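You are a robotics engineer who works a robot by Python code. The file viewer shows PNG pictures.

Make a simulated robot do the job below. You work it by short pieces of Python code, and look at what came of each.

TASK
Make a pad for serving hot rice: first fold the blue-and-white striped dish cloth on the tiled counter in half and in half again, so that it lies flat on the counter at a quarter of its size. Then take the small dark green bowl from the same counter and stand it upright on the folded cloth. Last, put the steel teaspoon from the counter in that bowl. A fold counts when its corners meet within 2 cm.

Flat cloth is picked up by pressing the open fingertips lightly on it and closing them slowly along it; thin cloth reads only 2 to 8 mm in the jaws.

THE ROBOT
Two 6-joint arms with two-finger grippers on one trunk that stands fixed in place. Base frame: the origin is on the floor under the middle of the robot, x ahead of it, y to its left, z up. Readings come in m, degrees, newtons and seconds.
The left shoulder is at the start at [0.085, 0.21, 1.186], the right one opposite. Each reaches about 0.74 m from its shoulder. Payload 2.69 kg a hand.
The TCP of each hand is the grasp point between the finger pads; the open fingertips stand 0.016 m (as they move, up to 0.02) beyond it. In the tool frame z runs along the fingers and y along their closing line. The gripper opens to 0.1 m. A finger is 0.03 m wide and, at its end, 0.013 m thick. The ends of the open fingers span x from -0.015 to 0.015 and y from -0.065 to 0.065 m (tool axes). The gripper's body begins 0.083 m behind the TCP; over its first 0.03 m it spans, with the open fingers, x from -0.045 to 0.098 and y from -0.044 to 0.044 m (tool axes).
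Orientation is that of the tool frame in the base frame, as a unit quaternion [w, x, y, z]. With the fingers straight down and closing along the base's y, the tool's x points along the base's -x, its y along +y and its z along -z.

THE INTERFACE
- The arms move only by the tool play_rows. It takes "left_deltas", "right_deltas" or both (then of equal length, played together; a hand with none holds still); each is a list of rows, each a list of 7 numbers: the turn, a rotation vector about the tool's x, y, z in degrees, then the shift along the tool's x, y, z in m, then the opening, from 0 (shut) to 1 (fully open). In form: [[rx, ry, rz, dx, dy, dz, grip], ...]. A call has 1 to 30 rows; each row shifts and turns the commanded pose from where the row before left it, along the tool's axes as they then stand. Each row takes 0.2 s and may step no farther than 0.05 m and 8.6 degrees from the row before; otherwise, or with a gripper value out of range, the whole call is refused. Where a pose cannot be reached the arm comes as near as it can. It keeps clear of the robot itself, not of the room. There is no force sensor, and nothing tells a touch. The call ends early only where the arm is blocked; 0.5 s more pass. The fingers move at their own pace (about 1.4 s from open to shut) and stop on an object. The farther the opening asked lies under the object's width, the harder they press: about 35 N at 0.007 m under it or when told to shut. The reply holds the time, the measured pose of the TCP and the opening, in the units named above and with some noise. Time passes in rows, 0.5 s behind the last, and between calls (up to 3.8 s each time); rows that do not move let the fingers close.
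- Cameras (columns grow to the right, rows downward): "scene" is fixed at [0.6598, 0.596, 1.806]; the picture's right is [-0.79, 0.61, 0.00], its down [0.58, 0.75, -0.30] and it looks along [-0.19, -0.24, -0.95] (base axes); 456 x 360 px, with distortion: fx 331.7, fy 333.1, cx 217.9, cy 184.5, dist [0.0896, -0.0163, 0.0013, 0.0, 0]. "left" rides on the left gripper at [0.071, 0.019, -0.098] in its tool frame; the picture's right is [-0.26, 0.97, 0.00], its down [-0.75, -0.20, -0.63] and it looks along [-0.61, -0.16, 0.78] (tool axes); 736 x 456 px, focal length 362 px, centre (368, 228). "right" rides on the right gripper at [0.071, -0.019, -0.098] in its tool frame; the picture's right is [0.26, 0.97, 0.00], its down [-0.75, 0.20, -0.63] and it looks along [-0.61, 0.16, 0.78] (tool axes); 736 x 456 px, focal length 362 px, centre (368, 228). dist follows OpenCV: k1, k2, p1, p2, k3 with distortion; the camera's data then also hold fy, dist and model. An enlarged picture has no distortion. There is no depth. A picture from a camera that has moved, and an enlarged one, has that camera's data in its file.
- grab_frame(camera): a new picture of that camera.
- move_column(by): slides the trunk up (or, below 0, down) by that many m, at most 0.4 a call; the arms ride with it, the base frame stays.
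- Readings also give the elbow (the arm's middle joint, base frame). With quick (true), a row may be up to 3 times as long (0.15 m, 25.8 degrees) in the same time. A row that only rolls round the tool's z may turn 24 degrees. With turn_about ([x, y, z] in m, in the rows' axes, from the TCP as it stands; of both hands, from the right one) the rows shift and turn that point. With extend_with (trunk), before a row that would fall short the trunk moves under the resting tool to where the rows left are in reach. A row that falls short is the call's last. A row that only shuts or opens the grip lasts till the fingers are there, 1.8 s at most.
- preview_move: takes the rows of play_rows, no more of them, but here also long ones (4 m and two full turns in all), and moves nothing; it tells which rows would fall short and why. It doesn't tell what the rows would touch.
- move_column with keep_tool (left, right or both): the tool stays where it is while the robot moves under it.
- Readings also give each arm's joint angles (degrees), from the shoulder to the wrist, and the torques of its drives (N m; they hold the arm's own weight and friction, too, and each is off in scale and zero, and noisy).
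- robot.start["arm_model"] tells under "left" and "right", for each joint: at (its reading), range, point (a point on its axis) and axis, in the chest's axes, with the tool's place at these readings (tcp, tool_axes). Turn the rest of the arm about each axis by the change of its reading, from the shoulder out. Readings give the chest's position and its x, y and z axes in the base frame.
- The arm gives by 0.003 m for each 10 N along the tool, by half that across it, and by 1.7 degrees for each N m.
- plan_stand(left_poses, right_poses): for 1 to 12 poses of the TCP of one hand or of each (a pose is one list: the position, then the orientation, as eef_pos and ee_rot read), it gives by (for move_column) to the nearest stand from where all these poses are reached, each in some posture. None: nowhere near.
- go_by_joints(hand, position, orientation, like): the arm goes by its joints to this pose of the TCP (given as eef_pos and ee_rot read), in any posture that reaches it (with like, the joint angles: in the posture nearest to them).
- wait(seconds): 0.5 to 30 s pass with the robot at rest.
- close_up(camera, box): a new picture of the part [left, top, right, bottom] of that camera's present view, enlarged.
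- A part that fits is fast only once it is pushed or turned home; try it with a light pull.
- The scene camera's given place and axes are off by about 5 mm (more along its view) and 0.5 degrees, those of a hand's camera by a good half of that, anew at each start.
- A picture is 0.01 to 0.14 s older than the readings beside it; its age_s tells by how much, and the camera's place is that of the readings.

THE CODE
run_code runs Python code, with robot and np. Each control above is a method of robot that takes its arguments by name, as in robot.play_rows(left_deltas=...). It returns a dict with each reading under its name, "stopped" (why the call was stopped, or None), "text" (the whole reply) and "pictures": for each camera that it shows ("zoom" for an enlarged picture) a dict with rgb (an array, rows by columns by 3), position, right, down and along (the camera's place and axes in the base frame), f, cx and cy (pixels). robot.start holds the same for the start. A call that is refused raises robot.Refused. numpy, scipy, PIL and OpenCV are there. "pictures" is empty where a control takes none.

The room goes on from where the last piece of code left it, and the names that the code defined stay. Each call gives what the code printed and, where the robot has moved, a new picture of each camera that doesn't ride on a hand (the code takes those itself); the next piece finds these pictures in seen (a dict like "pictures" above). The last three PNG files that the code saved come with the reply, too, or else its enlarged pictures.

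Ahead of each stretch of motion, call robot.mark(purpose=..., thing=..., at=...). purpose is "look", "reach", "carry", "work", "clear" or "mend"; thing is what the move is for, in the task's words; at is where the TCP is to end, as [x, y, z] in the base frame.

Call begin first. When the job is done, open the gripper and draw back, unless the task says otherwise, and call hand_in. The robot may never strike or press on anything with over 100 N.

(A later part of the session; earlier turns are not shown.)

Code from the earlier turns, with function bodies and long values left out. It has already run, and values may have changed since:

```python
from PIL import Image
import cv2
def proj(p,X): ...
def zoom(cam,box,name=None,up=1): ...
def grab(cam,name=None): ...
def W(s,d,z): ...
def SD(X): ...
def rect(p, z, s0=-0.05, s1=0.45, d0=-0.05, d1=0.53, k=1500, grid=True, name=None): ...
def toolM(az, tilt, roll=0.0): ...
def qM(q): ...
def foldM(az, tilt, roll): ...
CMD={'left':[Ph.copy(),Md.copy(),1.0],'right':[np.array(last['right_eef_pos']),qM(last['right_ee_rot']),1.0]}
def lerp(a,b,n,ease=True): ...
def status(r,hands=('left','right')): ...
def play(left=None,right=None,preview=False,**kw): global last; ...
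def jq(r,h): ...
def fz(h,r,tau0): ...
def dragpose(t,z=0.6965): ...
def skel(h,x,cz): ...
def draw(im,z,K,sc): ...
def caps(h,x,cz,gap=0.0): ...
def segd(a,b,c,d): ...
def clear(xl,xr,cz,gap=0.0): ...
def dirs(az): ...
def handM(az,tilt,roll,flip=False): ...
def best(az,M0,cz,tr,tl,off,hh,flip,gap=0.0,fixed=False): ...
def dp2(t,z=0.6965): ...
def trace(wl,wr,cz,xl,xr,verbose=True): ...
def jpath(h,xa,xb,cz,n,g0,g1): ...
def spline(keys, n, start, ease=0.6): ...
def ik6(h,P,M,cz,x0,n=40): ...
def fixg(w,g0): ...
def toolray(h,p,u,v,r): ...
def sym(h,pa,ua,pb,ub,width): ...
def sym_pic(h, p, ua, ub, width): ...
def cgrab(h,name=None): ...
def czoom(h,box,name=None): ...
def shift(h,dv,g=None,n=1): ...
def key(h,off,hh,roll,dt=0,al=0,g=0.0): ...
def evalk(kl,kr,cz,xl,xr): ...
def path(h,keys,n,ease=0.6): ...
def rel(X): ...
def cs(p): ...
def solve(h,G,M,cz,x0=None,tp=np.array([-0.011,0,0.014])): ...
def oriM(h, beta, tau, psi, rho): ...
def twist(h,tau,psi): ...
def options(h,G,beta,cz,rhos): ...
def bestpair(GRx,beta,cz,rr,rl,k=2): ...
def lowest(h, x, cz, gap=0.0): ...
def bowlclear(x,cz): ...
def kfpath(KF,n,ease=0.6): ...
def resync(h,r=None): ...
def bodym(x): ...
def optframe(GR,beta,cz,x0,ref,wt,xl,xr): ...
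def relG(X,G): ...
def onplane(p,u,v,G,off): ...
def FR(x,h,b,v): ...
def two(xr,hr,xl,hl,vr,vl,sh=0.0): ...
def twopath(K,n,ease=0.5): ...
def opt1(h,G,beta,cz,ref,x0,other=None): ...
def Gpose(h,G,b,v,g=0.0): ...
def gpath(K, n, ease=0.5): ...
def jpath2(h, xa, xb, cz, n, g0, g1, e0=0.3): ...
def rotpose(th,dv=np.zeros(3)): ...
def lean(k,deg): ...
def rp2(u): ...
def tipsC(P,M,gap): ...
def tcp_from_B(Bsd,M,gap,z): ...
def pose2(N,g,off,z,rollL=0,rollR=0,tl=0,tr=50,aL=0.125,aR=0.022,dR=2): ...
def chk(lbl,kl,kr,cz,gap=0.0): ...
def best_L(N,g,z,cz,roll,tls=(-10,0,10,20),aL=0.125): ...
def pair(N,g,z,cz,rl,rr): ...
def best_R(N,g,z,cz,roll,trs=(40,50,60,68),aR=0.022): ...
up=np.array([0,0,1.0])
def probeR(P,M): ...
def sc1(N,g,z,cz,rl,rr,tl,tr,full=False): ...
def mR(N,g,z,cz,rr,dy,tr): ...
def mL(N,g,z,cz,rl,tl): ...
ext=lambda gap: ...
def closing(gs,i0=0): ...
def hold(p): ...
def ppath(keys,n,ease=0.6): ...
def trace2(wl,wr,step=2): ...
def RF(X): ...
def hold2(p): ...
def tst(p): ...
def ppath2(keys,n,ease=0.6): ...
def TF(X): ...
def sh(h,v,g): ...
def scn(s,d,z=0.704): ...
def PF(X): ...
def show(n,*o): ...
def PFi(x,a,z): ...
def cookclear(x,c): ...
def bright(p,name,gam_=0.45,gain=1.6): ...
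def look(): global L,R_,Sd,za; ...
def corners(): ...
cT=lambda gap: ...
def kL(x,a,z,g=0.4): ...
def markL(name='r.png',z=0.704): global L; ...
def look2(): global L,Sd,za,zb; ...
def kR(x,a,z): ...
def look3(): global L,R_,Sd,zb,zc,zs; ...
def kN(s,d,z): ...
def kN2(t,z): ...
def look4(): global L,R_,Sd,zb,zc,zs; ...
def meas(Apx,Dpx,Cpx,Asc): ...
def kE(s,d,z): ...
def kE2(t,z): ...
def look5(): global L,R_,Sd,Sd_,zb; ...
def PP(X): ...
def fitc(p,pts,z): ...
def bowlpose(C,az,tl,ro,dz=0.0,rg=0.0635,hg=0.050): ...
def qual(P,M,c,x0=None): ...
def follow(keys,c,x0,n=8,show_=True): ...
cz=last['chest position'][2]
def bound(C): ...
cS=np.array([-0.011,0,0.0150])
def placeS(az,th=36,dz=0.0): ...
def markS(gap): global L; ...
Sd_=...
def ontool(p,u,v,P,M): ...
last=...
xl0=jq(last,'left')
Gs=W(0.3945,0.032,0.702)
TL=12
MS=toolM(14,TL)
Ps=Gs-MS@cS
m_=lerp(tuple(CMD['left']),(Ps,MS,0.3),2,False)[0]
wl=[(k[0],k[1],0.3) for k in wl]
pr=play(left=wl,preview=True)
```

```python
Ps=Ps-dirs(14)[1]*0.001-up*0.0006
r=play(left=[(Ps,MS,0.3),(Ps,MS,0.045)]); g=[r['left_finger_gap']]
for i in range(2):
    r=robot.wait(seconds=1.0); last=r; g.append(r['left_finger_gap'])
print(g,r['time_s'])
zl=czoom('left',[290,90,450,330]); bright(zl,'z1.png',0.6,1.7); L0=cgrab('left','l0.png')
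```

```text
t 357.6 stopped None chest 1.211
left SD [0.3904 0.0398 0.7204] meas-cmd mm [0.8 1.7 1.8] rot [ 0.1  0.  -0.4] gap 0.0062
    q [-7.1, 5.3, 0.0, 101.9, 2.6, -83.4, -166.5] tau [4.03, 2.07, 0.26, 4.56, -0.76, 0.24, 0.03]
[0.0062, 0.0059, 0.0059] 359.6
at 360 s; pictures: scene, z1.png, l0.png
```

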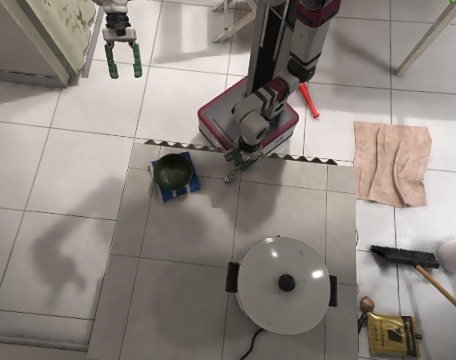

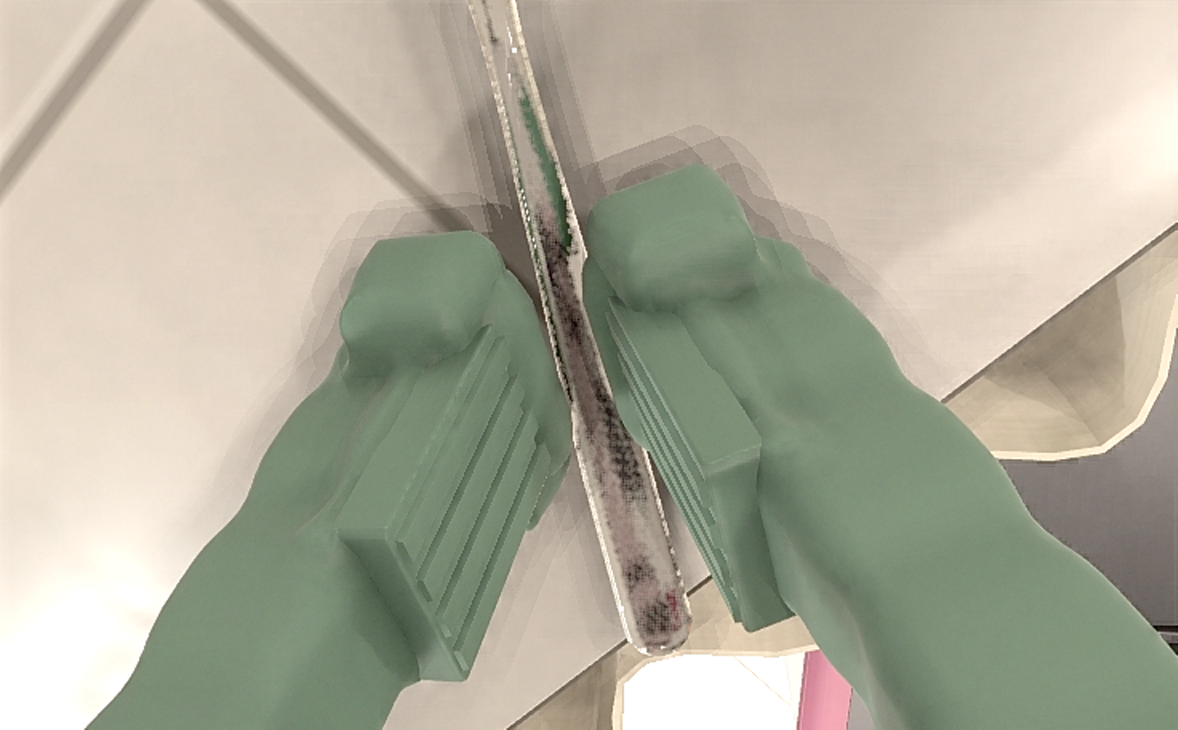

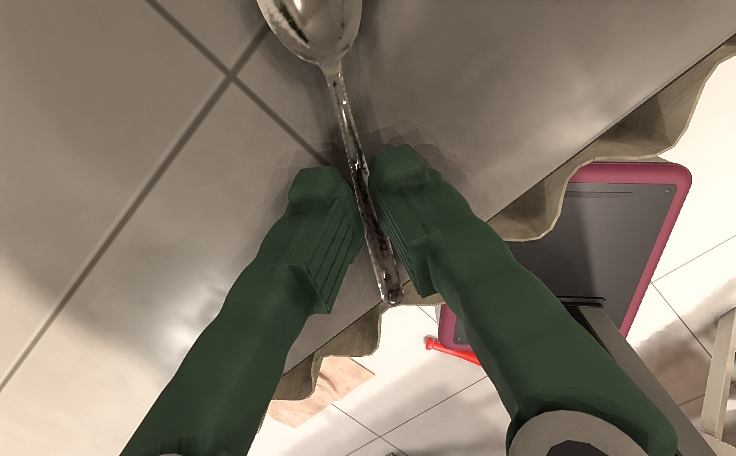

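```python
robot.mark(purpose='carry',thing='steel teaspoon',at=placeS(110)[0].tolist())
wl=lerp(tuple(CMD['left']),(Ps+up*0.024+dirs(14)[0]*0.006,MS,0.045),5,True); wl=[(k[0],k[1],0.045) for k in wl]
r=play(left=wl); L=cgrab('left','l.png'); zB=cs(zoom('scene',[210,146,258,192],'z3.png'))
```

```text
t 360.9 stopped None chest 1.211
left SD [0.3866 0.043  0.7432] meas-cmd mm [-0.2 -0.1  0.6] rot [ 0.1  0.  -0.4] gap 0.0038
    q [-6.2, 6.2, 0.0, 106.5, 3.3, -88.8, -165.8] tau [5.15, 2.17, 0.26, 4.45, -0.79, 0.24, 0.04]
at 361 s; pictures: scene, l.png, z3.png
```

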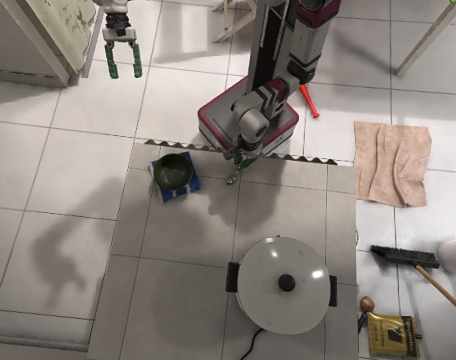

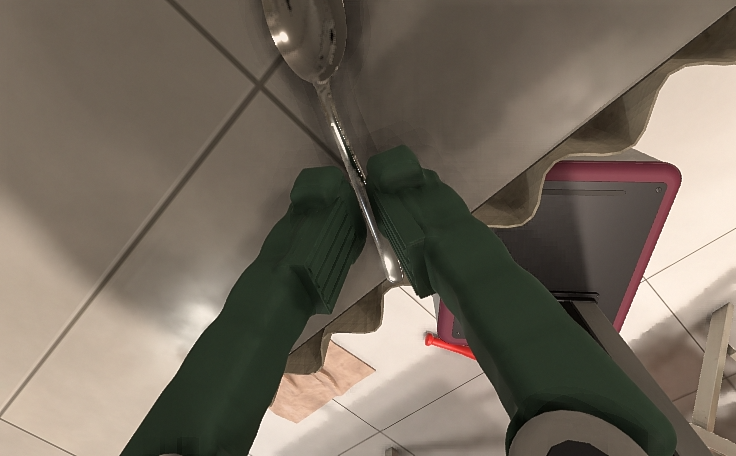

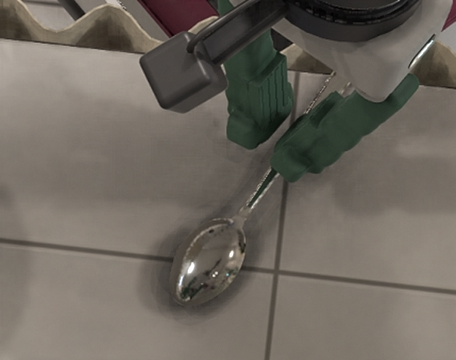

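```python
last=robot.wait(seconds=1.0)
R_=cgrab('right','rr.png'); print(proj(R_,W(0.38,0.05,0.705)),SD(R_['position']))
u_,v_=proj(cs(grab('scene')),np.array(last['right_eef_pos'])); print(u_,v_)
zf=cs(zoom('scene',[int(u_-22),int(v_-20),int(u_+22),int(v_+14)],'z1.png'))
markS(0.004)
```

```text
[  8.3729 -57.6165] [ 0.0118 -0.1612  1.0513]
126.74988403338854 71.0841530928801
at 362 s; pictures: scene, z1.png, l.png, r.png
```

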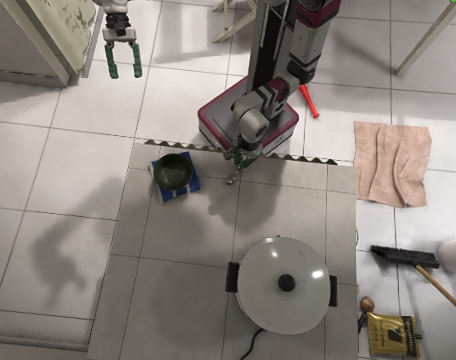

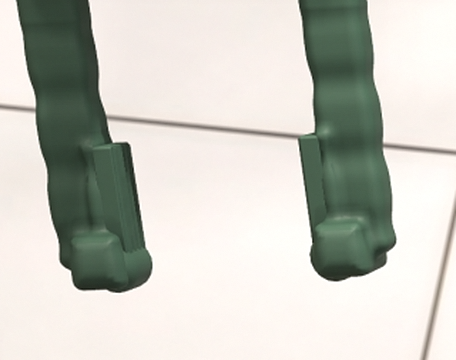

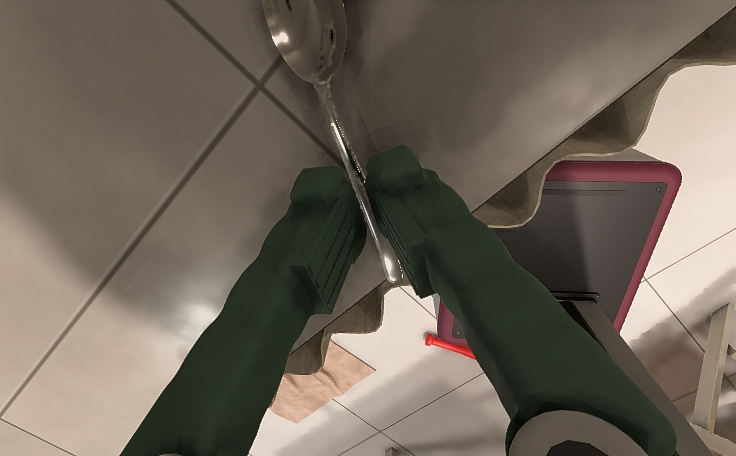

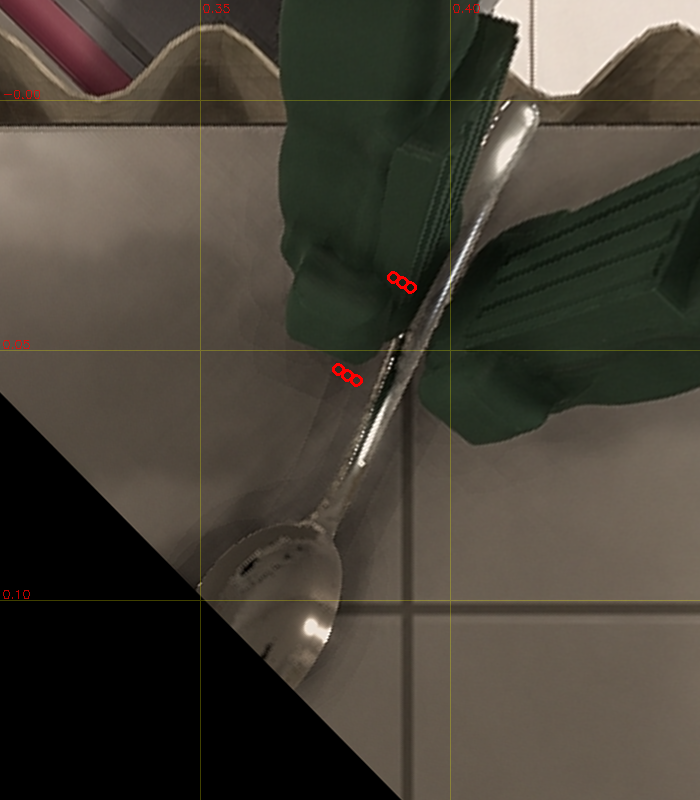

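```python
print(last['left_finger_gap'])
zl=czoom('left',[240,0,440,310]); bright(zl,'z1.png',0.6,1.6)
zB=cs(zoom('scene',[218,148,256,190],'z3.png'))
```

```text
0.0038
at 362 s; pictures: z1.png, z3.png
```

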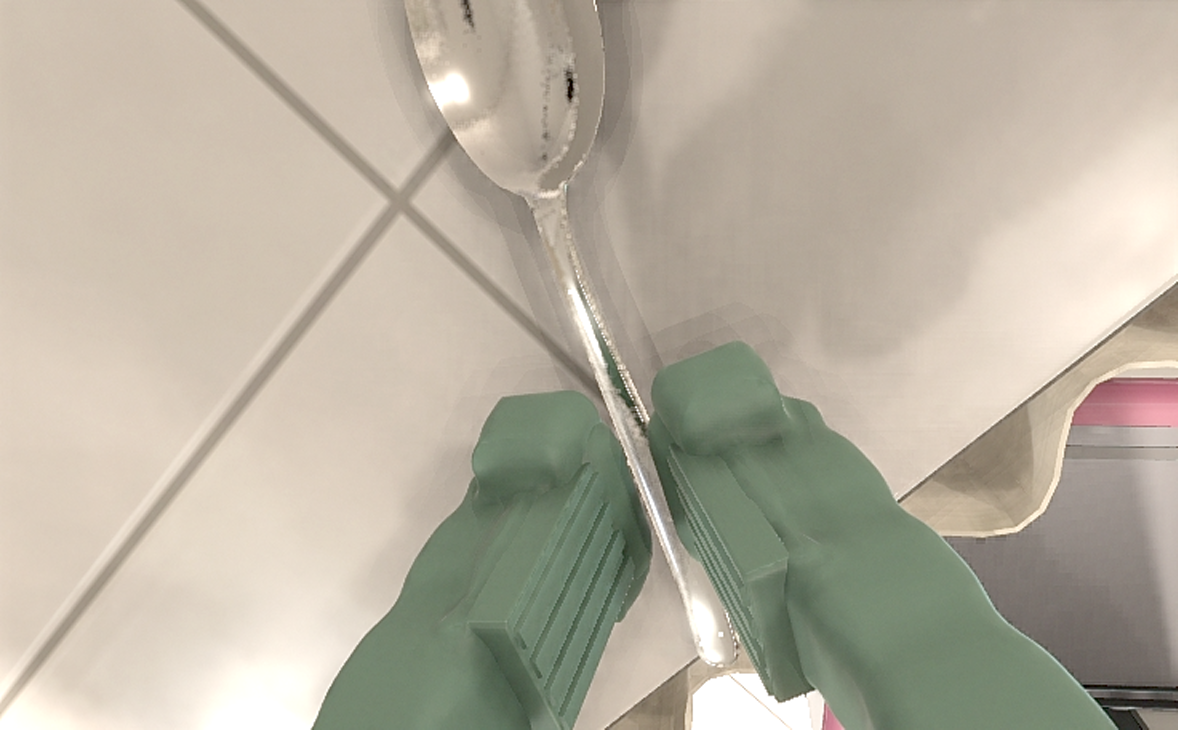

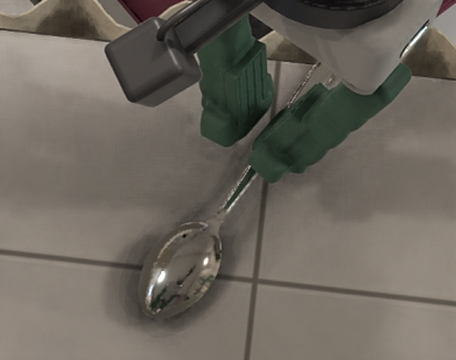

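```python
zl=czoom('left',[220,0,440,230]); zB=cs(zoom('scene',[222,160,248,188]))
iL=rect(zl,0.700,0.34,0.42,0.03,0.13,8000,grid=False); iS=rect(zB,0.700,0.34,0.42,0.03,0.13,8000,grid=False)
f=lambda im,g:(np.clip(im/255*g,0,1)**0.8*255).astype(np.uint8)
both=np.hstack([f(iL,1.7),f(iS,1.5)])
for y in range(80,800,80): cv2.line(both,(0,y),(1280,y),(255,255,0),1)
Image.fromarray(both).save('r.png'); print(SD(zl['position']),SD(zB['position']))
```

```text
[0.346  0.0776 0.8483] [0.3572 0.4715 1.806 ]
at 362 s; pictures: r.png
```

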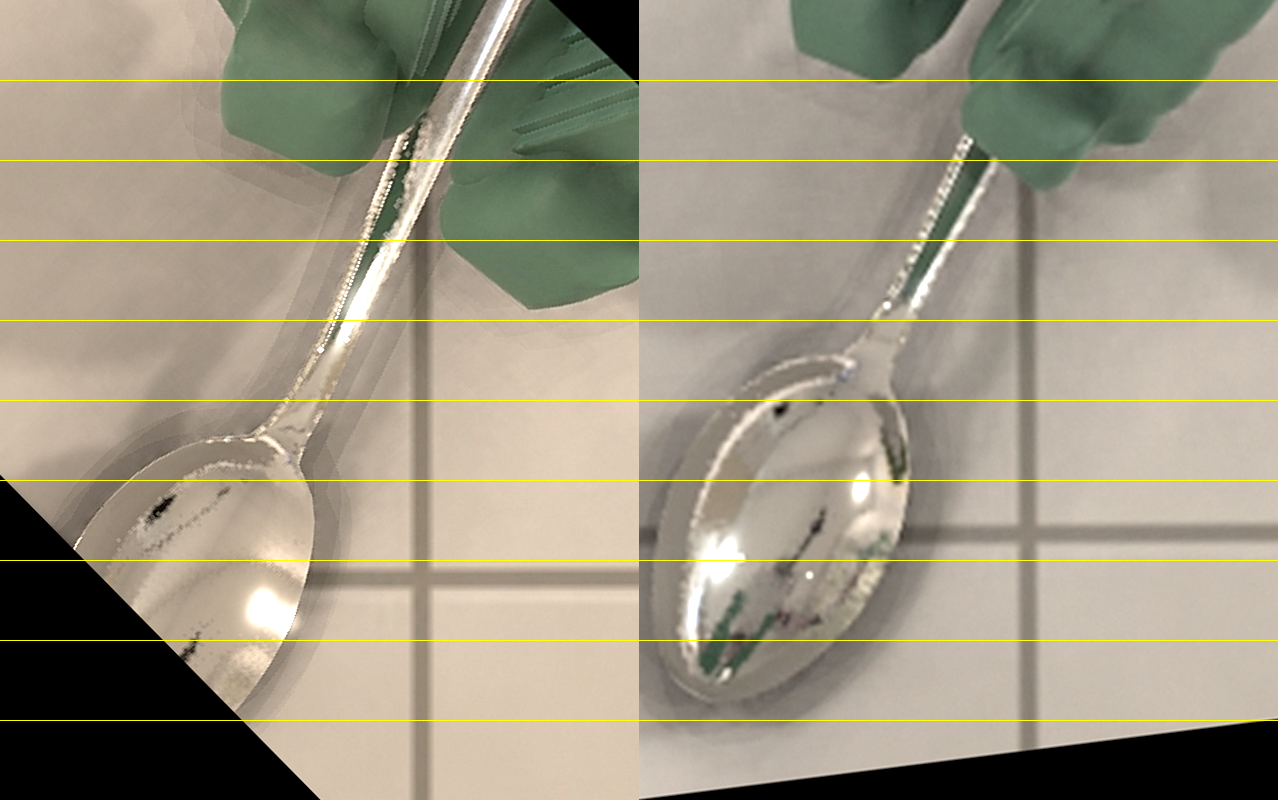

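```python
resync('left'); TL=15; RO=-10; MS=foldM(18.5,TL,RO); cE=np.array([-0.010,0,0.010])
Ge=W(0.3859,0.0583,0.7090); Ps=Ge-MS@cE; print(SD(Ps))
robot.mark(purpose='mend',thing='steel teaspoon',at=Ps.tolist())
wl=spline([(Ps-MS[:,2]*0.016,MS,0.18),(Ps-MS[:,2]*0.002,MS,0.18)],9,CMD['left'],0.7); wl=[(k[0],k[1],0.18) for k in wl]
pr=play(left=wl,preview=True)
def markE(gap):
    global L,zl
    L=cgrab('left'); zl=czoom('left',[280,90,460,300]); im=(np.clip(zl['rgb']/255*1.7,0,1)**0.6*255).astype(np.uint8).copy()
    im=cv2.resize(im,None,fx=1.6,fy=1.6,interpolation=cv2.INTER_CUBIC)
    P2=np.array(last['left_eef_pos']); M2=qM(last['left_ee_rot'])
    for xx in (0,0.010,0.020):
        X=P2+M2@(cE+[xx,0,0]); u,v=proj(zl,X)*1.6; cv2.circle(im,(int(u),int(v)),5,(255,0,0),2)
    print('equator near end',SD(P2+M2@cE)); Image.fromarray(im).save('z1.png')
if 'every row' in pr['text']:
    r=play(left=wl); markE(0.018)
```

```text
[0.3846 0.0656 0.7211]
every row is in reach
t 364.1 stopped None chest 1.2111
left SD [0.384  0.0669 0.7225] meas-cmd mm [ 2.   0.3 -0.5] rot [ 0.2 -0.   0.6] gap 0.0178
    q [-6.6, 14.2, 0.0, 100.8, 18.4, -76.7, -160.4] tau [4.97, 2.33, 0.4, 4.35, -0.63, 0.46, 0.01]
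equator near end [0.3853 0.0597 0.7104]
at 364 s; pictures: scene, z1.png
```

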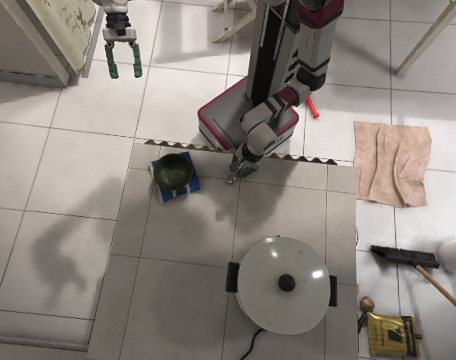

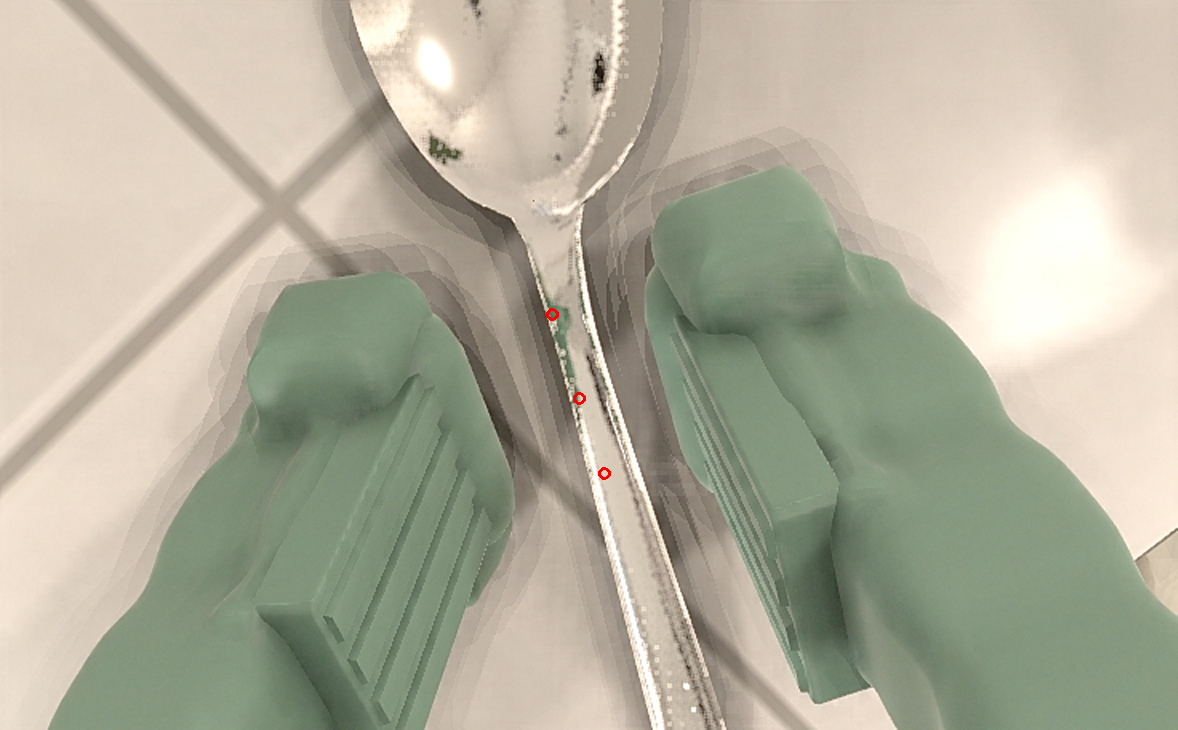

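```python
Ps2=CMD['left'][0]+MS[:,1]*0.0014+MS[:,2]*0.0016
r=play(left=[(Ps2,MS,0.18),(Ps2,MS,0.18),(Ps2,MS,0.02)]); g=[r['left_finger_gap']]
for i in range(3):
    r=robot.wait(seconds=1.0); last=r; g.append(r['left_finger_gap'])
print(g,r['time_s']); markE(0.004); L0=cgrab('left','l0.png')
```

```text
t 367.3 stopped None chest 1.211
left SD [0.3837 0.065  0.7219] meas-cmd mm [-0.1  0.2  0.2] rot [ 0.2 -0.2 -0.1] gap 0.0
    q [-6.5, 13.9, 0.0, 100.4, 18.2, -76.6, -160.0] tau [4.4, 3.41, 0.33, 4.57, -0.71, 0.39, 0.0]
[0.0, 0.0, 0.0, 0.0] 370.3
equator near end [0.385  0.0577 0.7099]
at 370 s; pictures: scene, z1.png, l0.png
```

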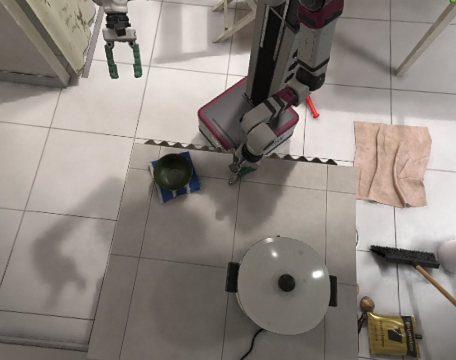

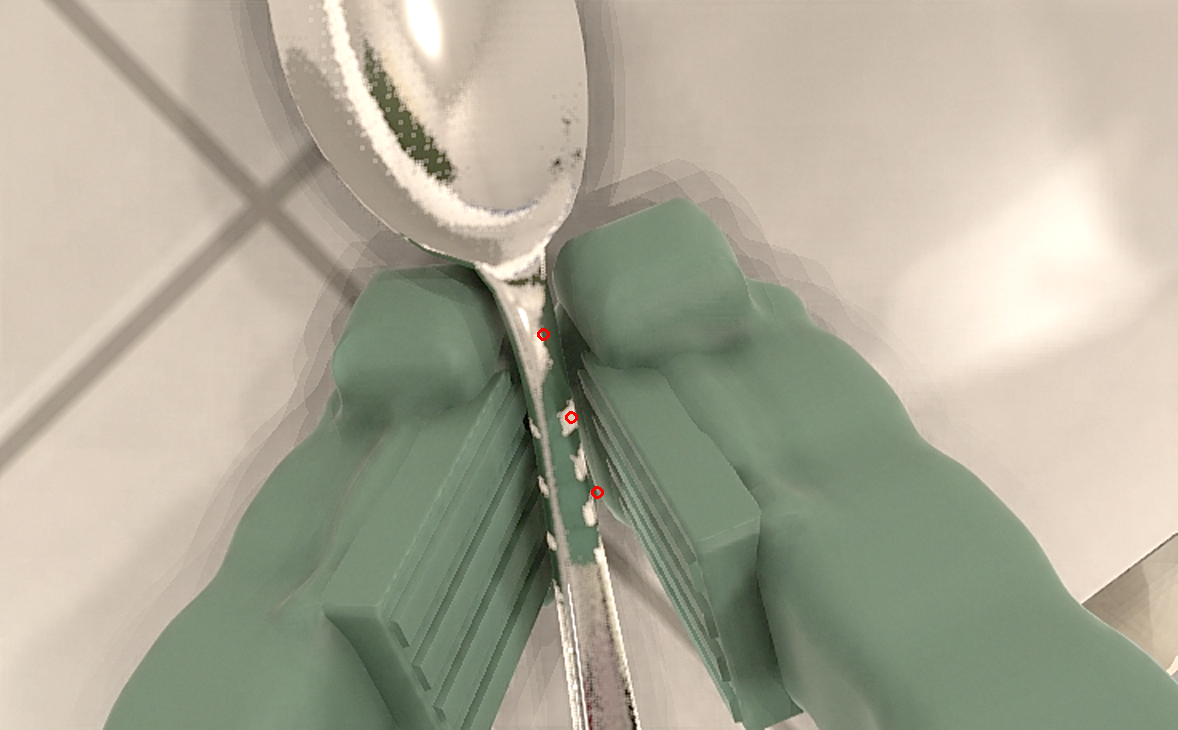

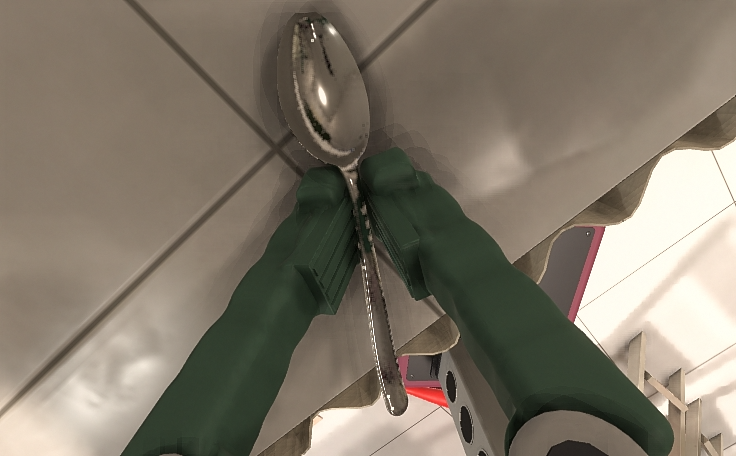

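```python
robot.mark(purpose='carry',thing='steel teaspoon',at=placeS(110)[0].tolist())
wl=lerp(tuple(CMD['left']),(Ps2+up*0.02+dirs(18)[0]*0.006,MS,0.02),5,True); wl=[(k[0],k[1],0.02) for k in wl]
r=play(left=wl); L=cgrab('left','l.png'); zB=cs(zoom('scene',[210,146,258,192],'z3.png'))
```

```text
t 372.8 stopped None chest 1.211
left SD [0.38   0.0697 0.7407] meas-cmd mm [ 0.2 -0.9 -1. ] rot [ 0.2 -0.3 -0.1] gap 0.0
    q [-5.8, 15.4, 0.0, 104.4, 19.3, -81.0, -158.1] tau [4.56, 3.04, 0.24, 4.66, -0.77, 0.4, 0.0]
at 373 s; pictures: scene, l.png, z3.png
```

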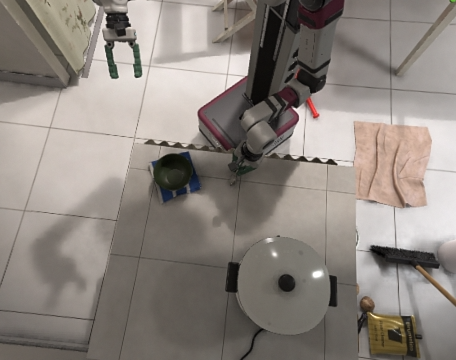

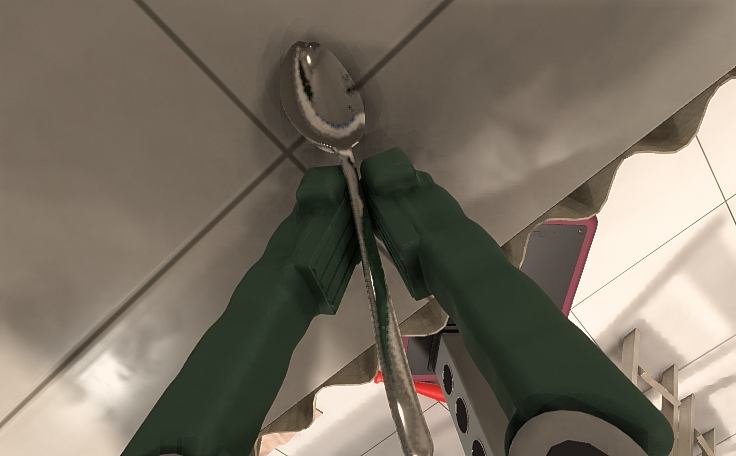

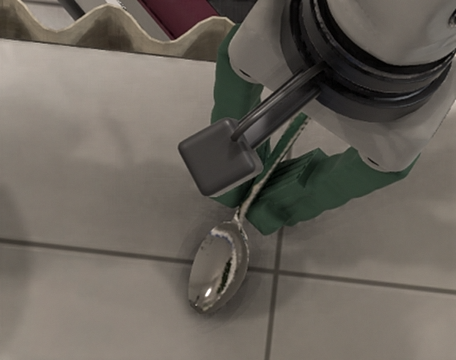

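```python
Ml=foldM(18.5,12,-4); Pl=W(0.3845,0.059,0.7075)-Ml@cE
robot.mark(purpose='mend',thing='steel teaspoon',at=Pl.tolist())
wl=lerp(tuple(CMD['left']),(Pl,Ml,0.02),6,True); wl=[(k[0],k[1],0.02) for k in wl]
wl+=[(Pl+up*0.001,Ml,0.09),(Pl+up*0.002,Ml,0.16),(Pl+up*0.003,Ml,0.3),(Pl+up*0.007,Ml,0.5),(Pl+up*0.013+dirs(18)[0]*0.002,Ml,0.5),(Pl+up*0.018+dirs(18)[0]*0.008,Ml,0.5),(Pl+up*0.021+dirs(18)[0]*0.016,Ml,0.5)]
pr=play(left=wl,preview=True)
def two(s0=0.32,s1=0.42,d0=0.04,d1=0.15,k=6400):
    global zl,zB
    zl=cgrab('left','l.png'); zB=cs(zoom('scene',[216,160,248,192]))
    iL=rect(zl,0.700,s0,s1,d0,d1,k,grid=False); iS=rect(zB,0.700,s0,s1,d0,d1,k,grid=False)
    Image.fromarray(np.hstack([f(iL,1.6),f(iS,1.5)])).save('r.png'); print(SD(zl['position']))
if 'every row' in pr['text']:
    r=play(left=wl); last=robot.wait(seconds=0.8); two()
```

```text
every row is in reach
t 375.8 stopped None chest 1.211
left SD [0.3768 0.0808 0.7402] meas-cmd mm [-1.4  1.8 -0.1] rot [ 0.2 -0.3  0.3] gap 0.05
    q [-0.5, 12.9, 0.0, 99.4, 12.5, -86.4, -159.4] tau [5.82, 3.16, 0.31, 4.65, -0.77, 0.26, 0.03]
[0.342  0.1188 0.8456]
at 377 s; pictures: scene, l.png, r.png
```

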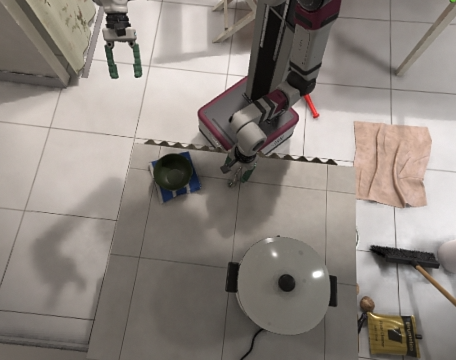

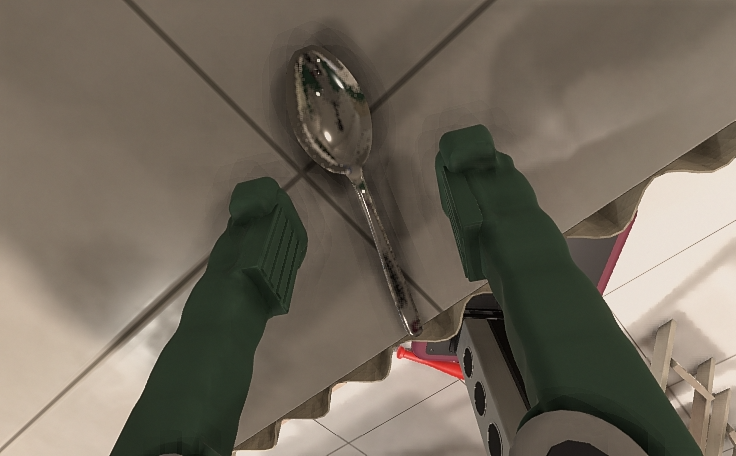

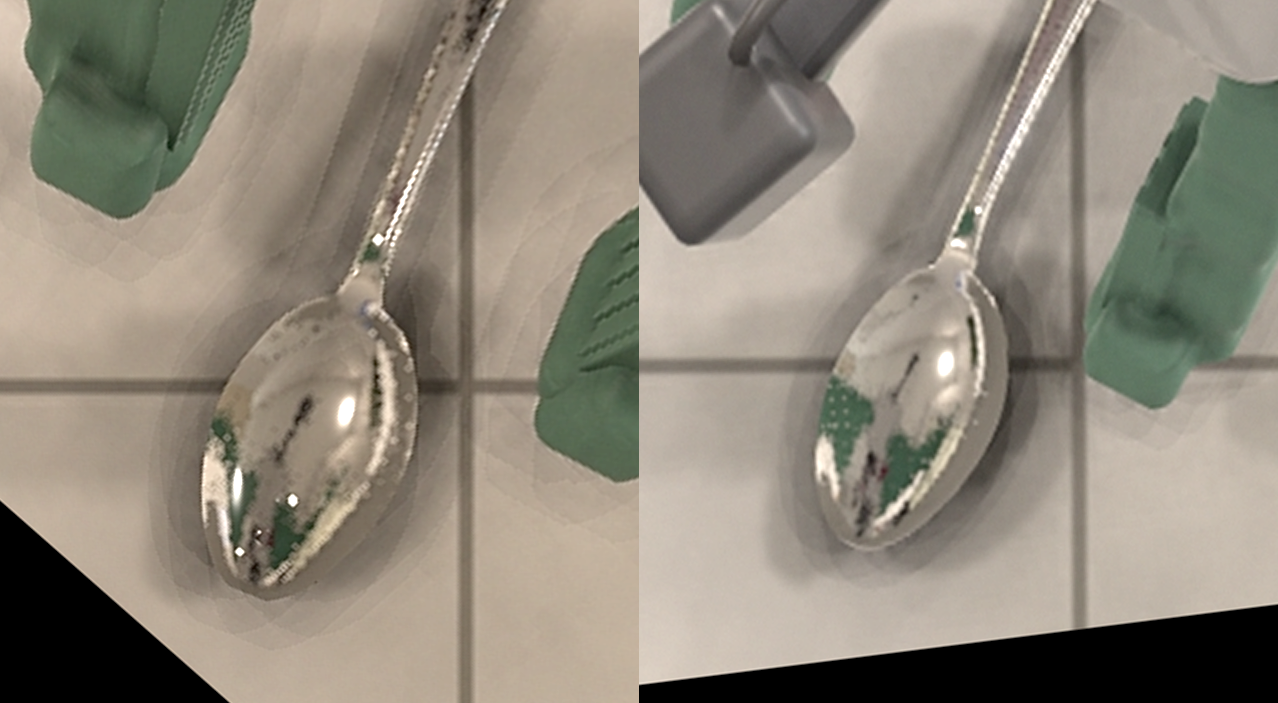

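```python
resync('left'); TL=7; MS=toolM(25,TL)
Pv=W(0.3785,0.114,0.7068)-MS@np.array([0,-0.0305,0.0194]); print(SD(Pv))
robot.mark(purpose='mend',thing='steel teaspoon',at=Pv.tolist())
wl=spline([(Pv+up*0.014,MS,0.5),(Pv+up*0.005,MS,0.5)],7,CMD['left'],0.6)+[(Pv+up*0.003,MS,0.5),(Pv+up*0.0012,MS,0.5),(Pv,MS,0.5)]
pr=play(left=wl,preview=True)
if 'every row' in pr['text']:
    r=play(left=wl); two()
```

```text
[0.3506 0.1013 0.7261]
every row is in reach
t 378.9 stopped None chest 1.211
left SD [0.3499 0.1003 0.7263] meas-cmd mm [-0.2 -1.2  0.2] rot [0.  0.2 0.4] gap 0.05
    q [9.8, 10.6, 0.0, 84.4, 7.5, -87.4, -153.6] tau [7.36, 3.35, 0.32, 4.23, -0.75, 0.25, -0.01]
[0.3102 0.1499 0.8262]
at 379 s; pictures: scene, l.png, r.png
```

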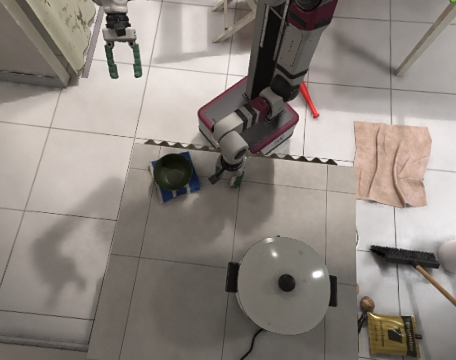

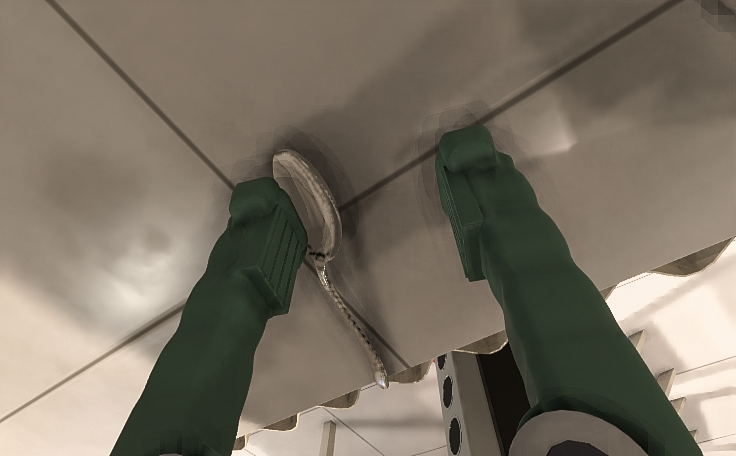

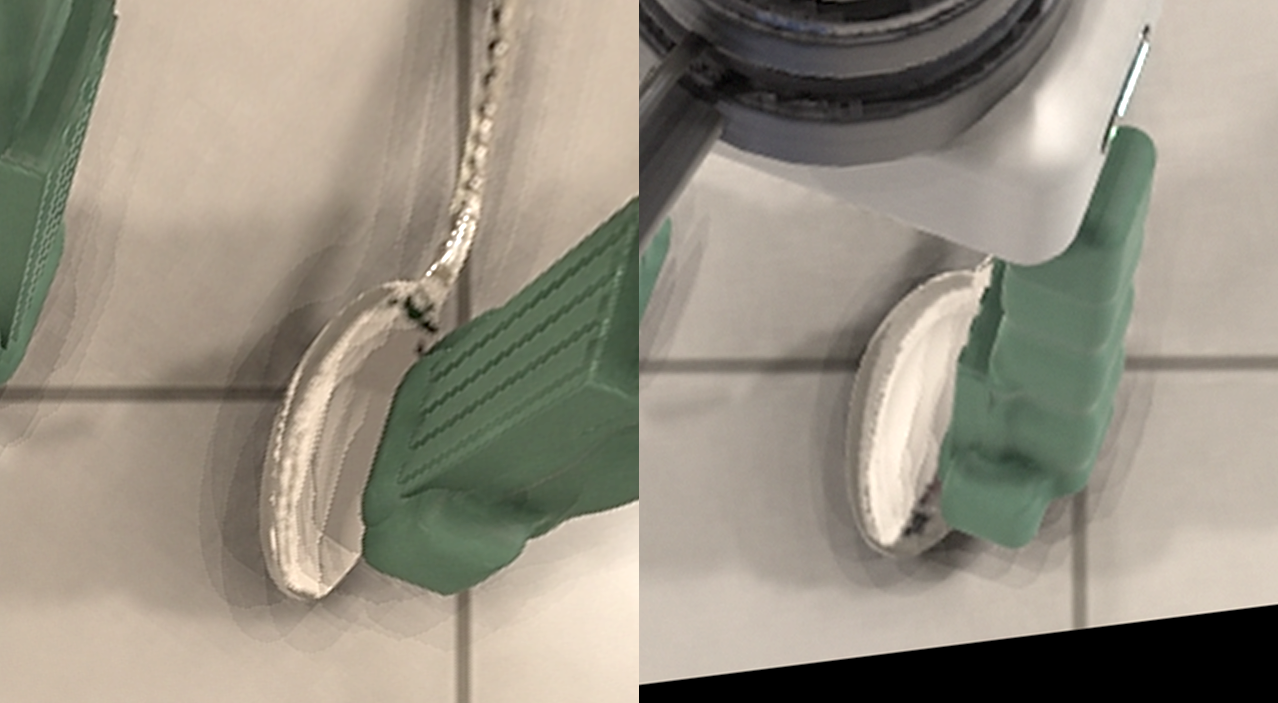

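```python
Pv0=CMD['left'][0].copy(); yl=-MS[:,1]
wl=[(Pv0+yl*s_-up*dz,MS,g_) for g_,s_,dz in ((0.44,0.001,0),(0.38,0.003,0),(0.32,0.006,0.0002),(0.26,0.009,0.0004),(0.20,0.012,0.0008),(0.20,0.0135,0.001))]
r=play(left=wl); 
L=cgrab('left'); zl=czoom('left',[260,110,480,400]); bright(zl,'z1.png',0.6,1.7); zB=cs(zoom('scene',[216,160,248,192],'z3.png'))
```

```text
t 380.5 stopped None chest 1.211
left SD [0.3608 0.1036 0.7251] meas-cmd mm [ 0.1 -3.4  0. ] rot [ 0.1  0.2 -0.1] gap 0.0205
    q [8.8, 12.4, 0.0, 84.8, 9.1, -86.9, -153.4] tau [7.29, 3.52, 0.37, 4.65, -0.78, 0.19, 0.01]
at 381 s; pictures: scene, z1.png, z3.png
```

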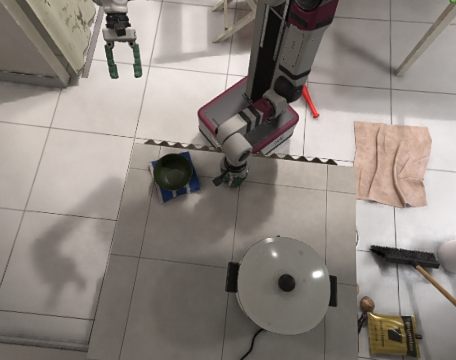

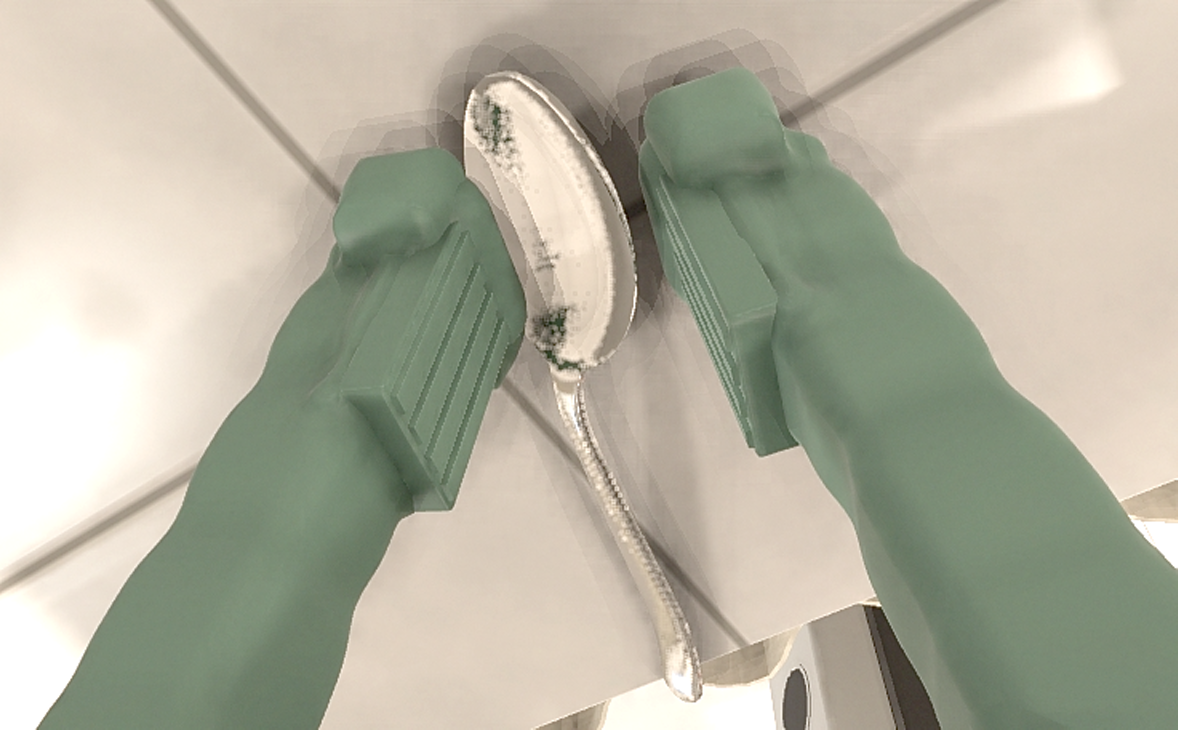

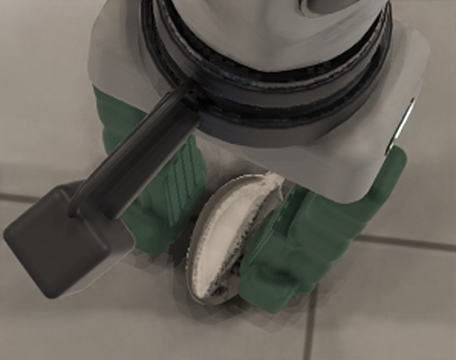

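```python
print(CMD['left'], SD(CMD['left'][0]))
L=cgrab('left','a.png')
```

```text
[array([0.404 , 0.3418, 0.7251]), array([[ 0.8996,  0.4226,  0.1105],
       [ 0.4195, -0.9063,  0.0515],
       [ 0.1219,  0.    , -0.9925]]), 0.2] [0.3633 0.106  0.7251]
at 381 s; pictures: a.png
```

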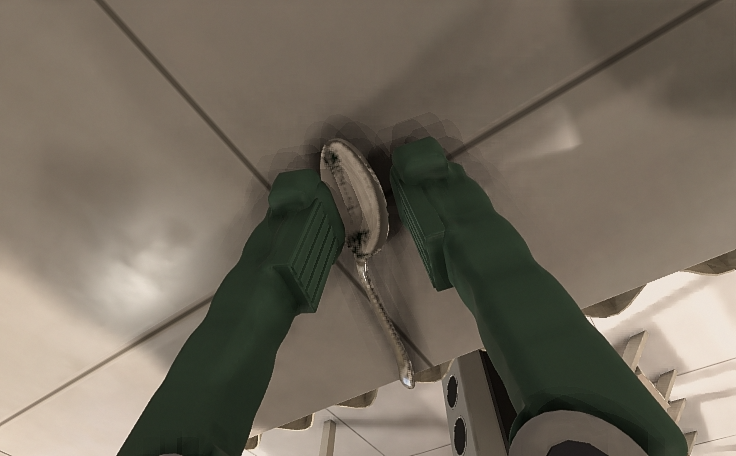

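```python
Z=czoom('left',[270,115,470,265],'z.png'); bright(Z,'z.png',0.7,1.1)
status(last,['left'])
print(TL,cS)
Sd=zoom('scene',[60,150,140,220],'s.png')
```

```text
t 380.5 stopped None chest 1.211
left SD [0.3608 0.1036 0.7251] meas-cmd mm [ 0.1 -3.4  0. ] rot [ 0.1  0.2 -0.1] gap 0.0205
    q [8.8, 12.4, 0.0, 84.8, 9.1, -86.9, -153.4] tau [7.29, 3.52, 0.37, 4.65, -0.78, 0.19, 0.01]
7 [-0.011  0.     0.015]
at 381 s; pictures: z.png, s.png
```

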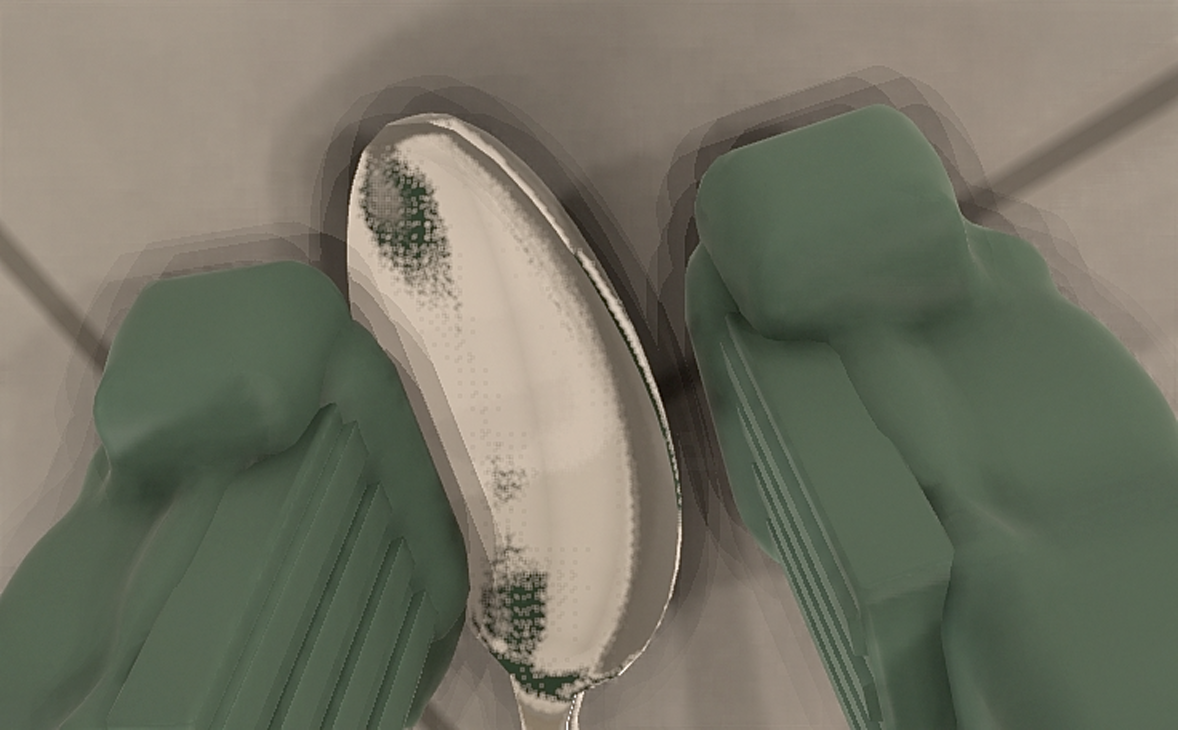

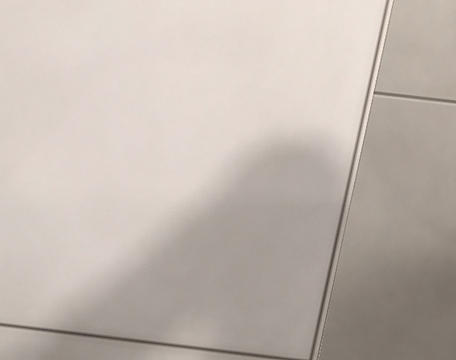

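```python
r=robot.grab_frame(camera='left'); print(r.keys()); print(r['text'][:1500])
```

```text
dict_keys(['stopped', 'text', 'taken', 'pictures'])
taken
at 381 s; pictures: none, as the robot has not moved
```

```python
yl=-MS[:,1]
P0=CMD['left'][0].copy()
Pg=P0+yl*0.002-up*0.0005
robot.mark(purpose='mend',thing='steel teaspoon',at=[float(v) for v in Pg])
wp=lerp((P0,MS,0.20),(Pg,MS,0.08),6,False)
r=play(left=wp)
Z=czoom('left',[270,115,470,265],'z.png'); bright(Z,'z.png',0.7,1.1)
L=cgrab('left','a.png')
```

```text
t 382.7 stopped None chest 1.211
left SD [0.3637 0.1044 0.7247] meas-cmd mm [-0.5 -2.7  0.1] rot [ 0.1  0.1 -0.1] gap 0.0081
    q [8.7, 12.8, 0.0, 84.8, 9.5, -86.9, -153.5] tau [7.38, 3.69, 0.2, 4.52, -0.84, 0.2, -0.01]
at 383 s; pictures: scene, z.png, a.png
```

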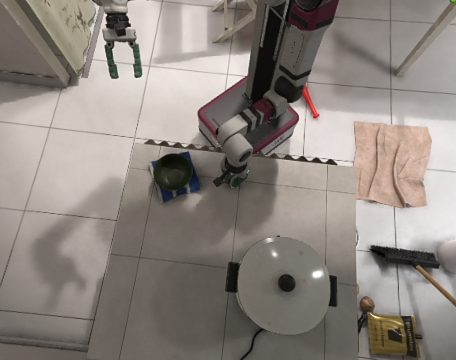

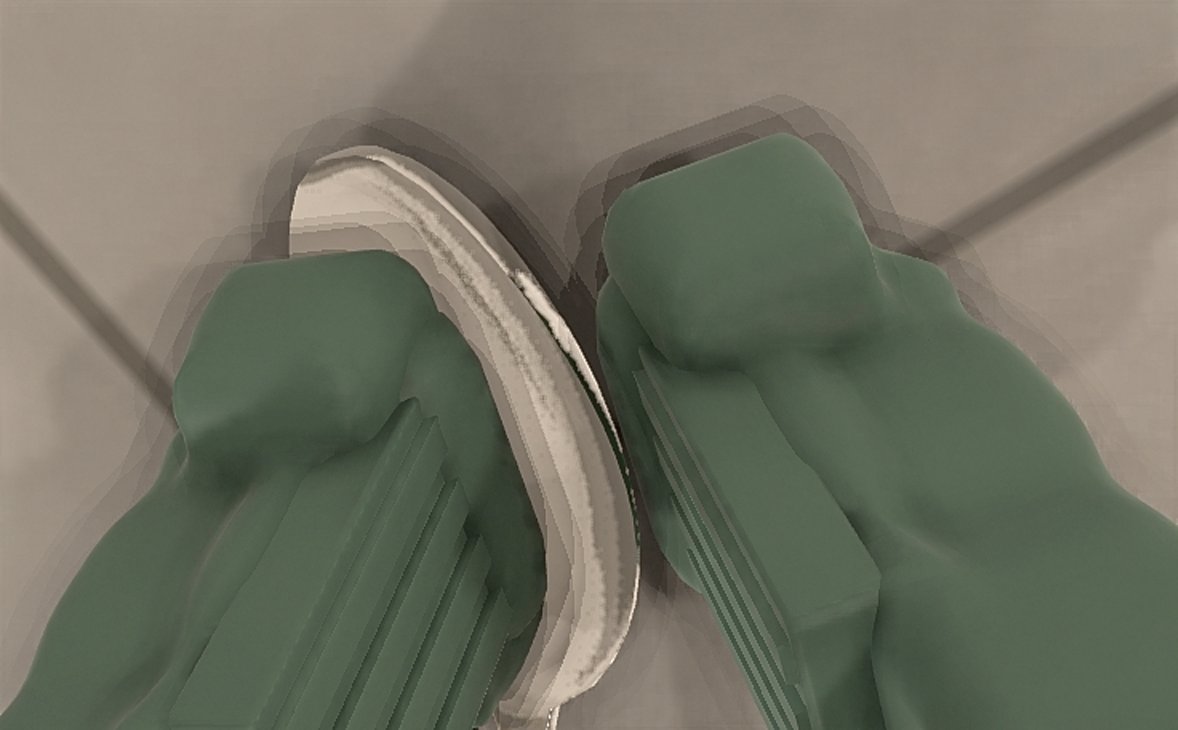

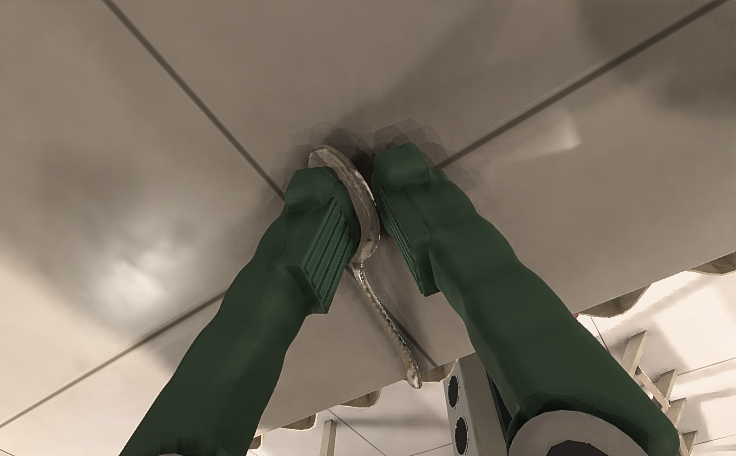

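```python
R=cgrab('right','r.png')
X=np.array(last['left_eef_pos'])+MS@np.array([0,0,0.012])
uv=proj(R,X); print(uv)
u,v=np.array(uv).ravel()[:2]
if 0<u<736 and 0<v<456:
    ZR=czoom('right',[int(max(0,u-50)),int(v-40),int(max(0,u-50))+110,int(v+40)],'zr.png'); bright(ZR,'zr.png',0.7,1.1)
```

```text
[  52.9993 -100.1381]
at 383 s; pictures: r.png
```

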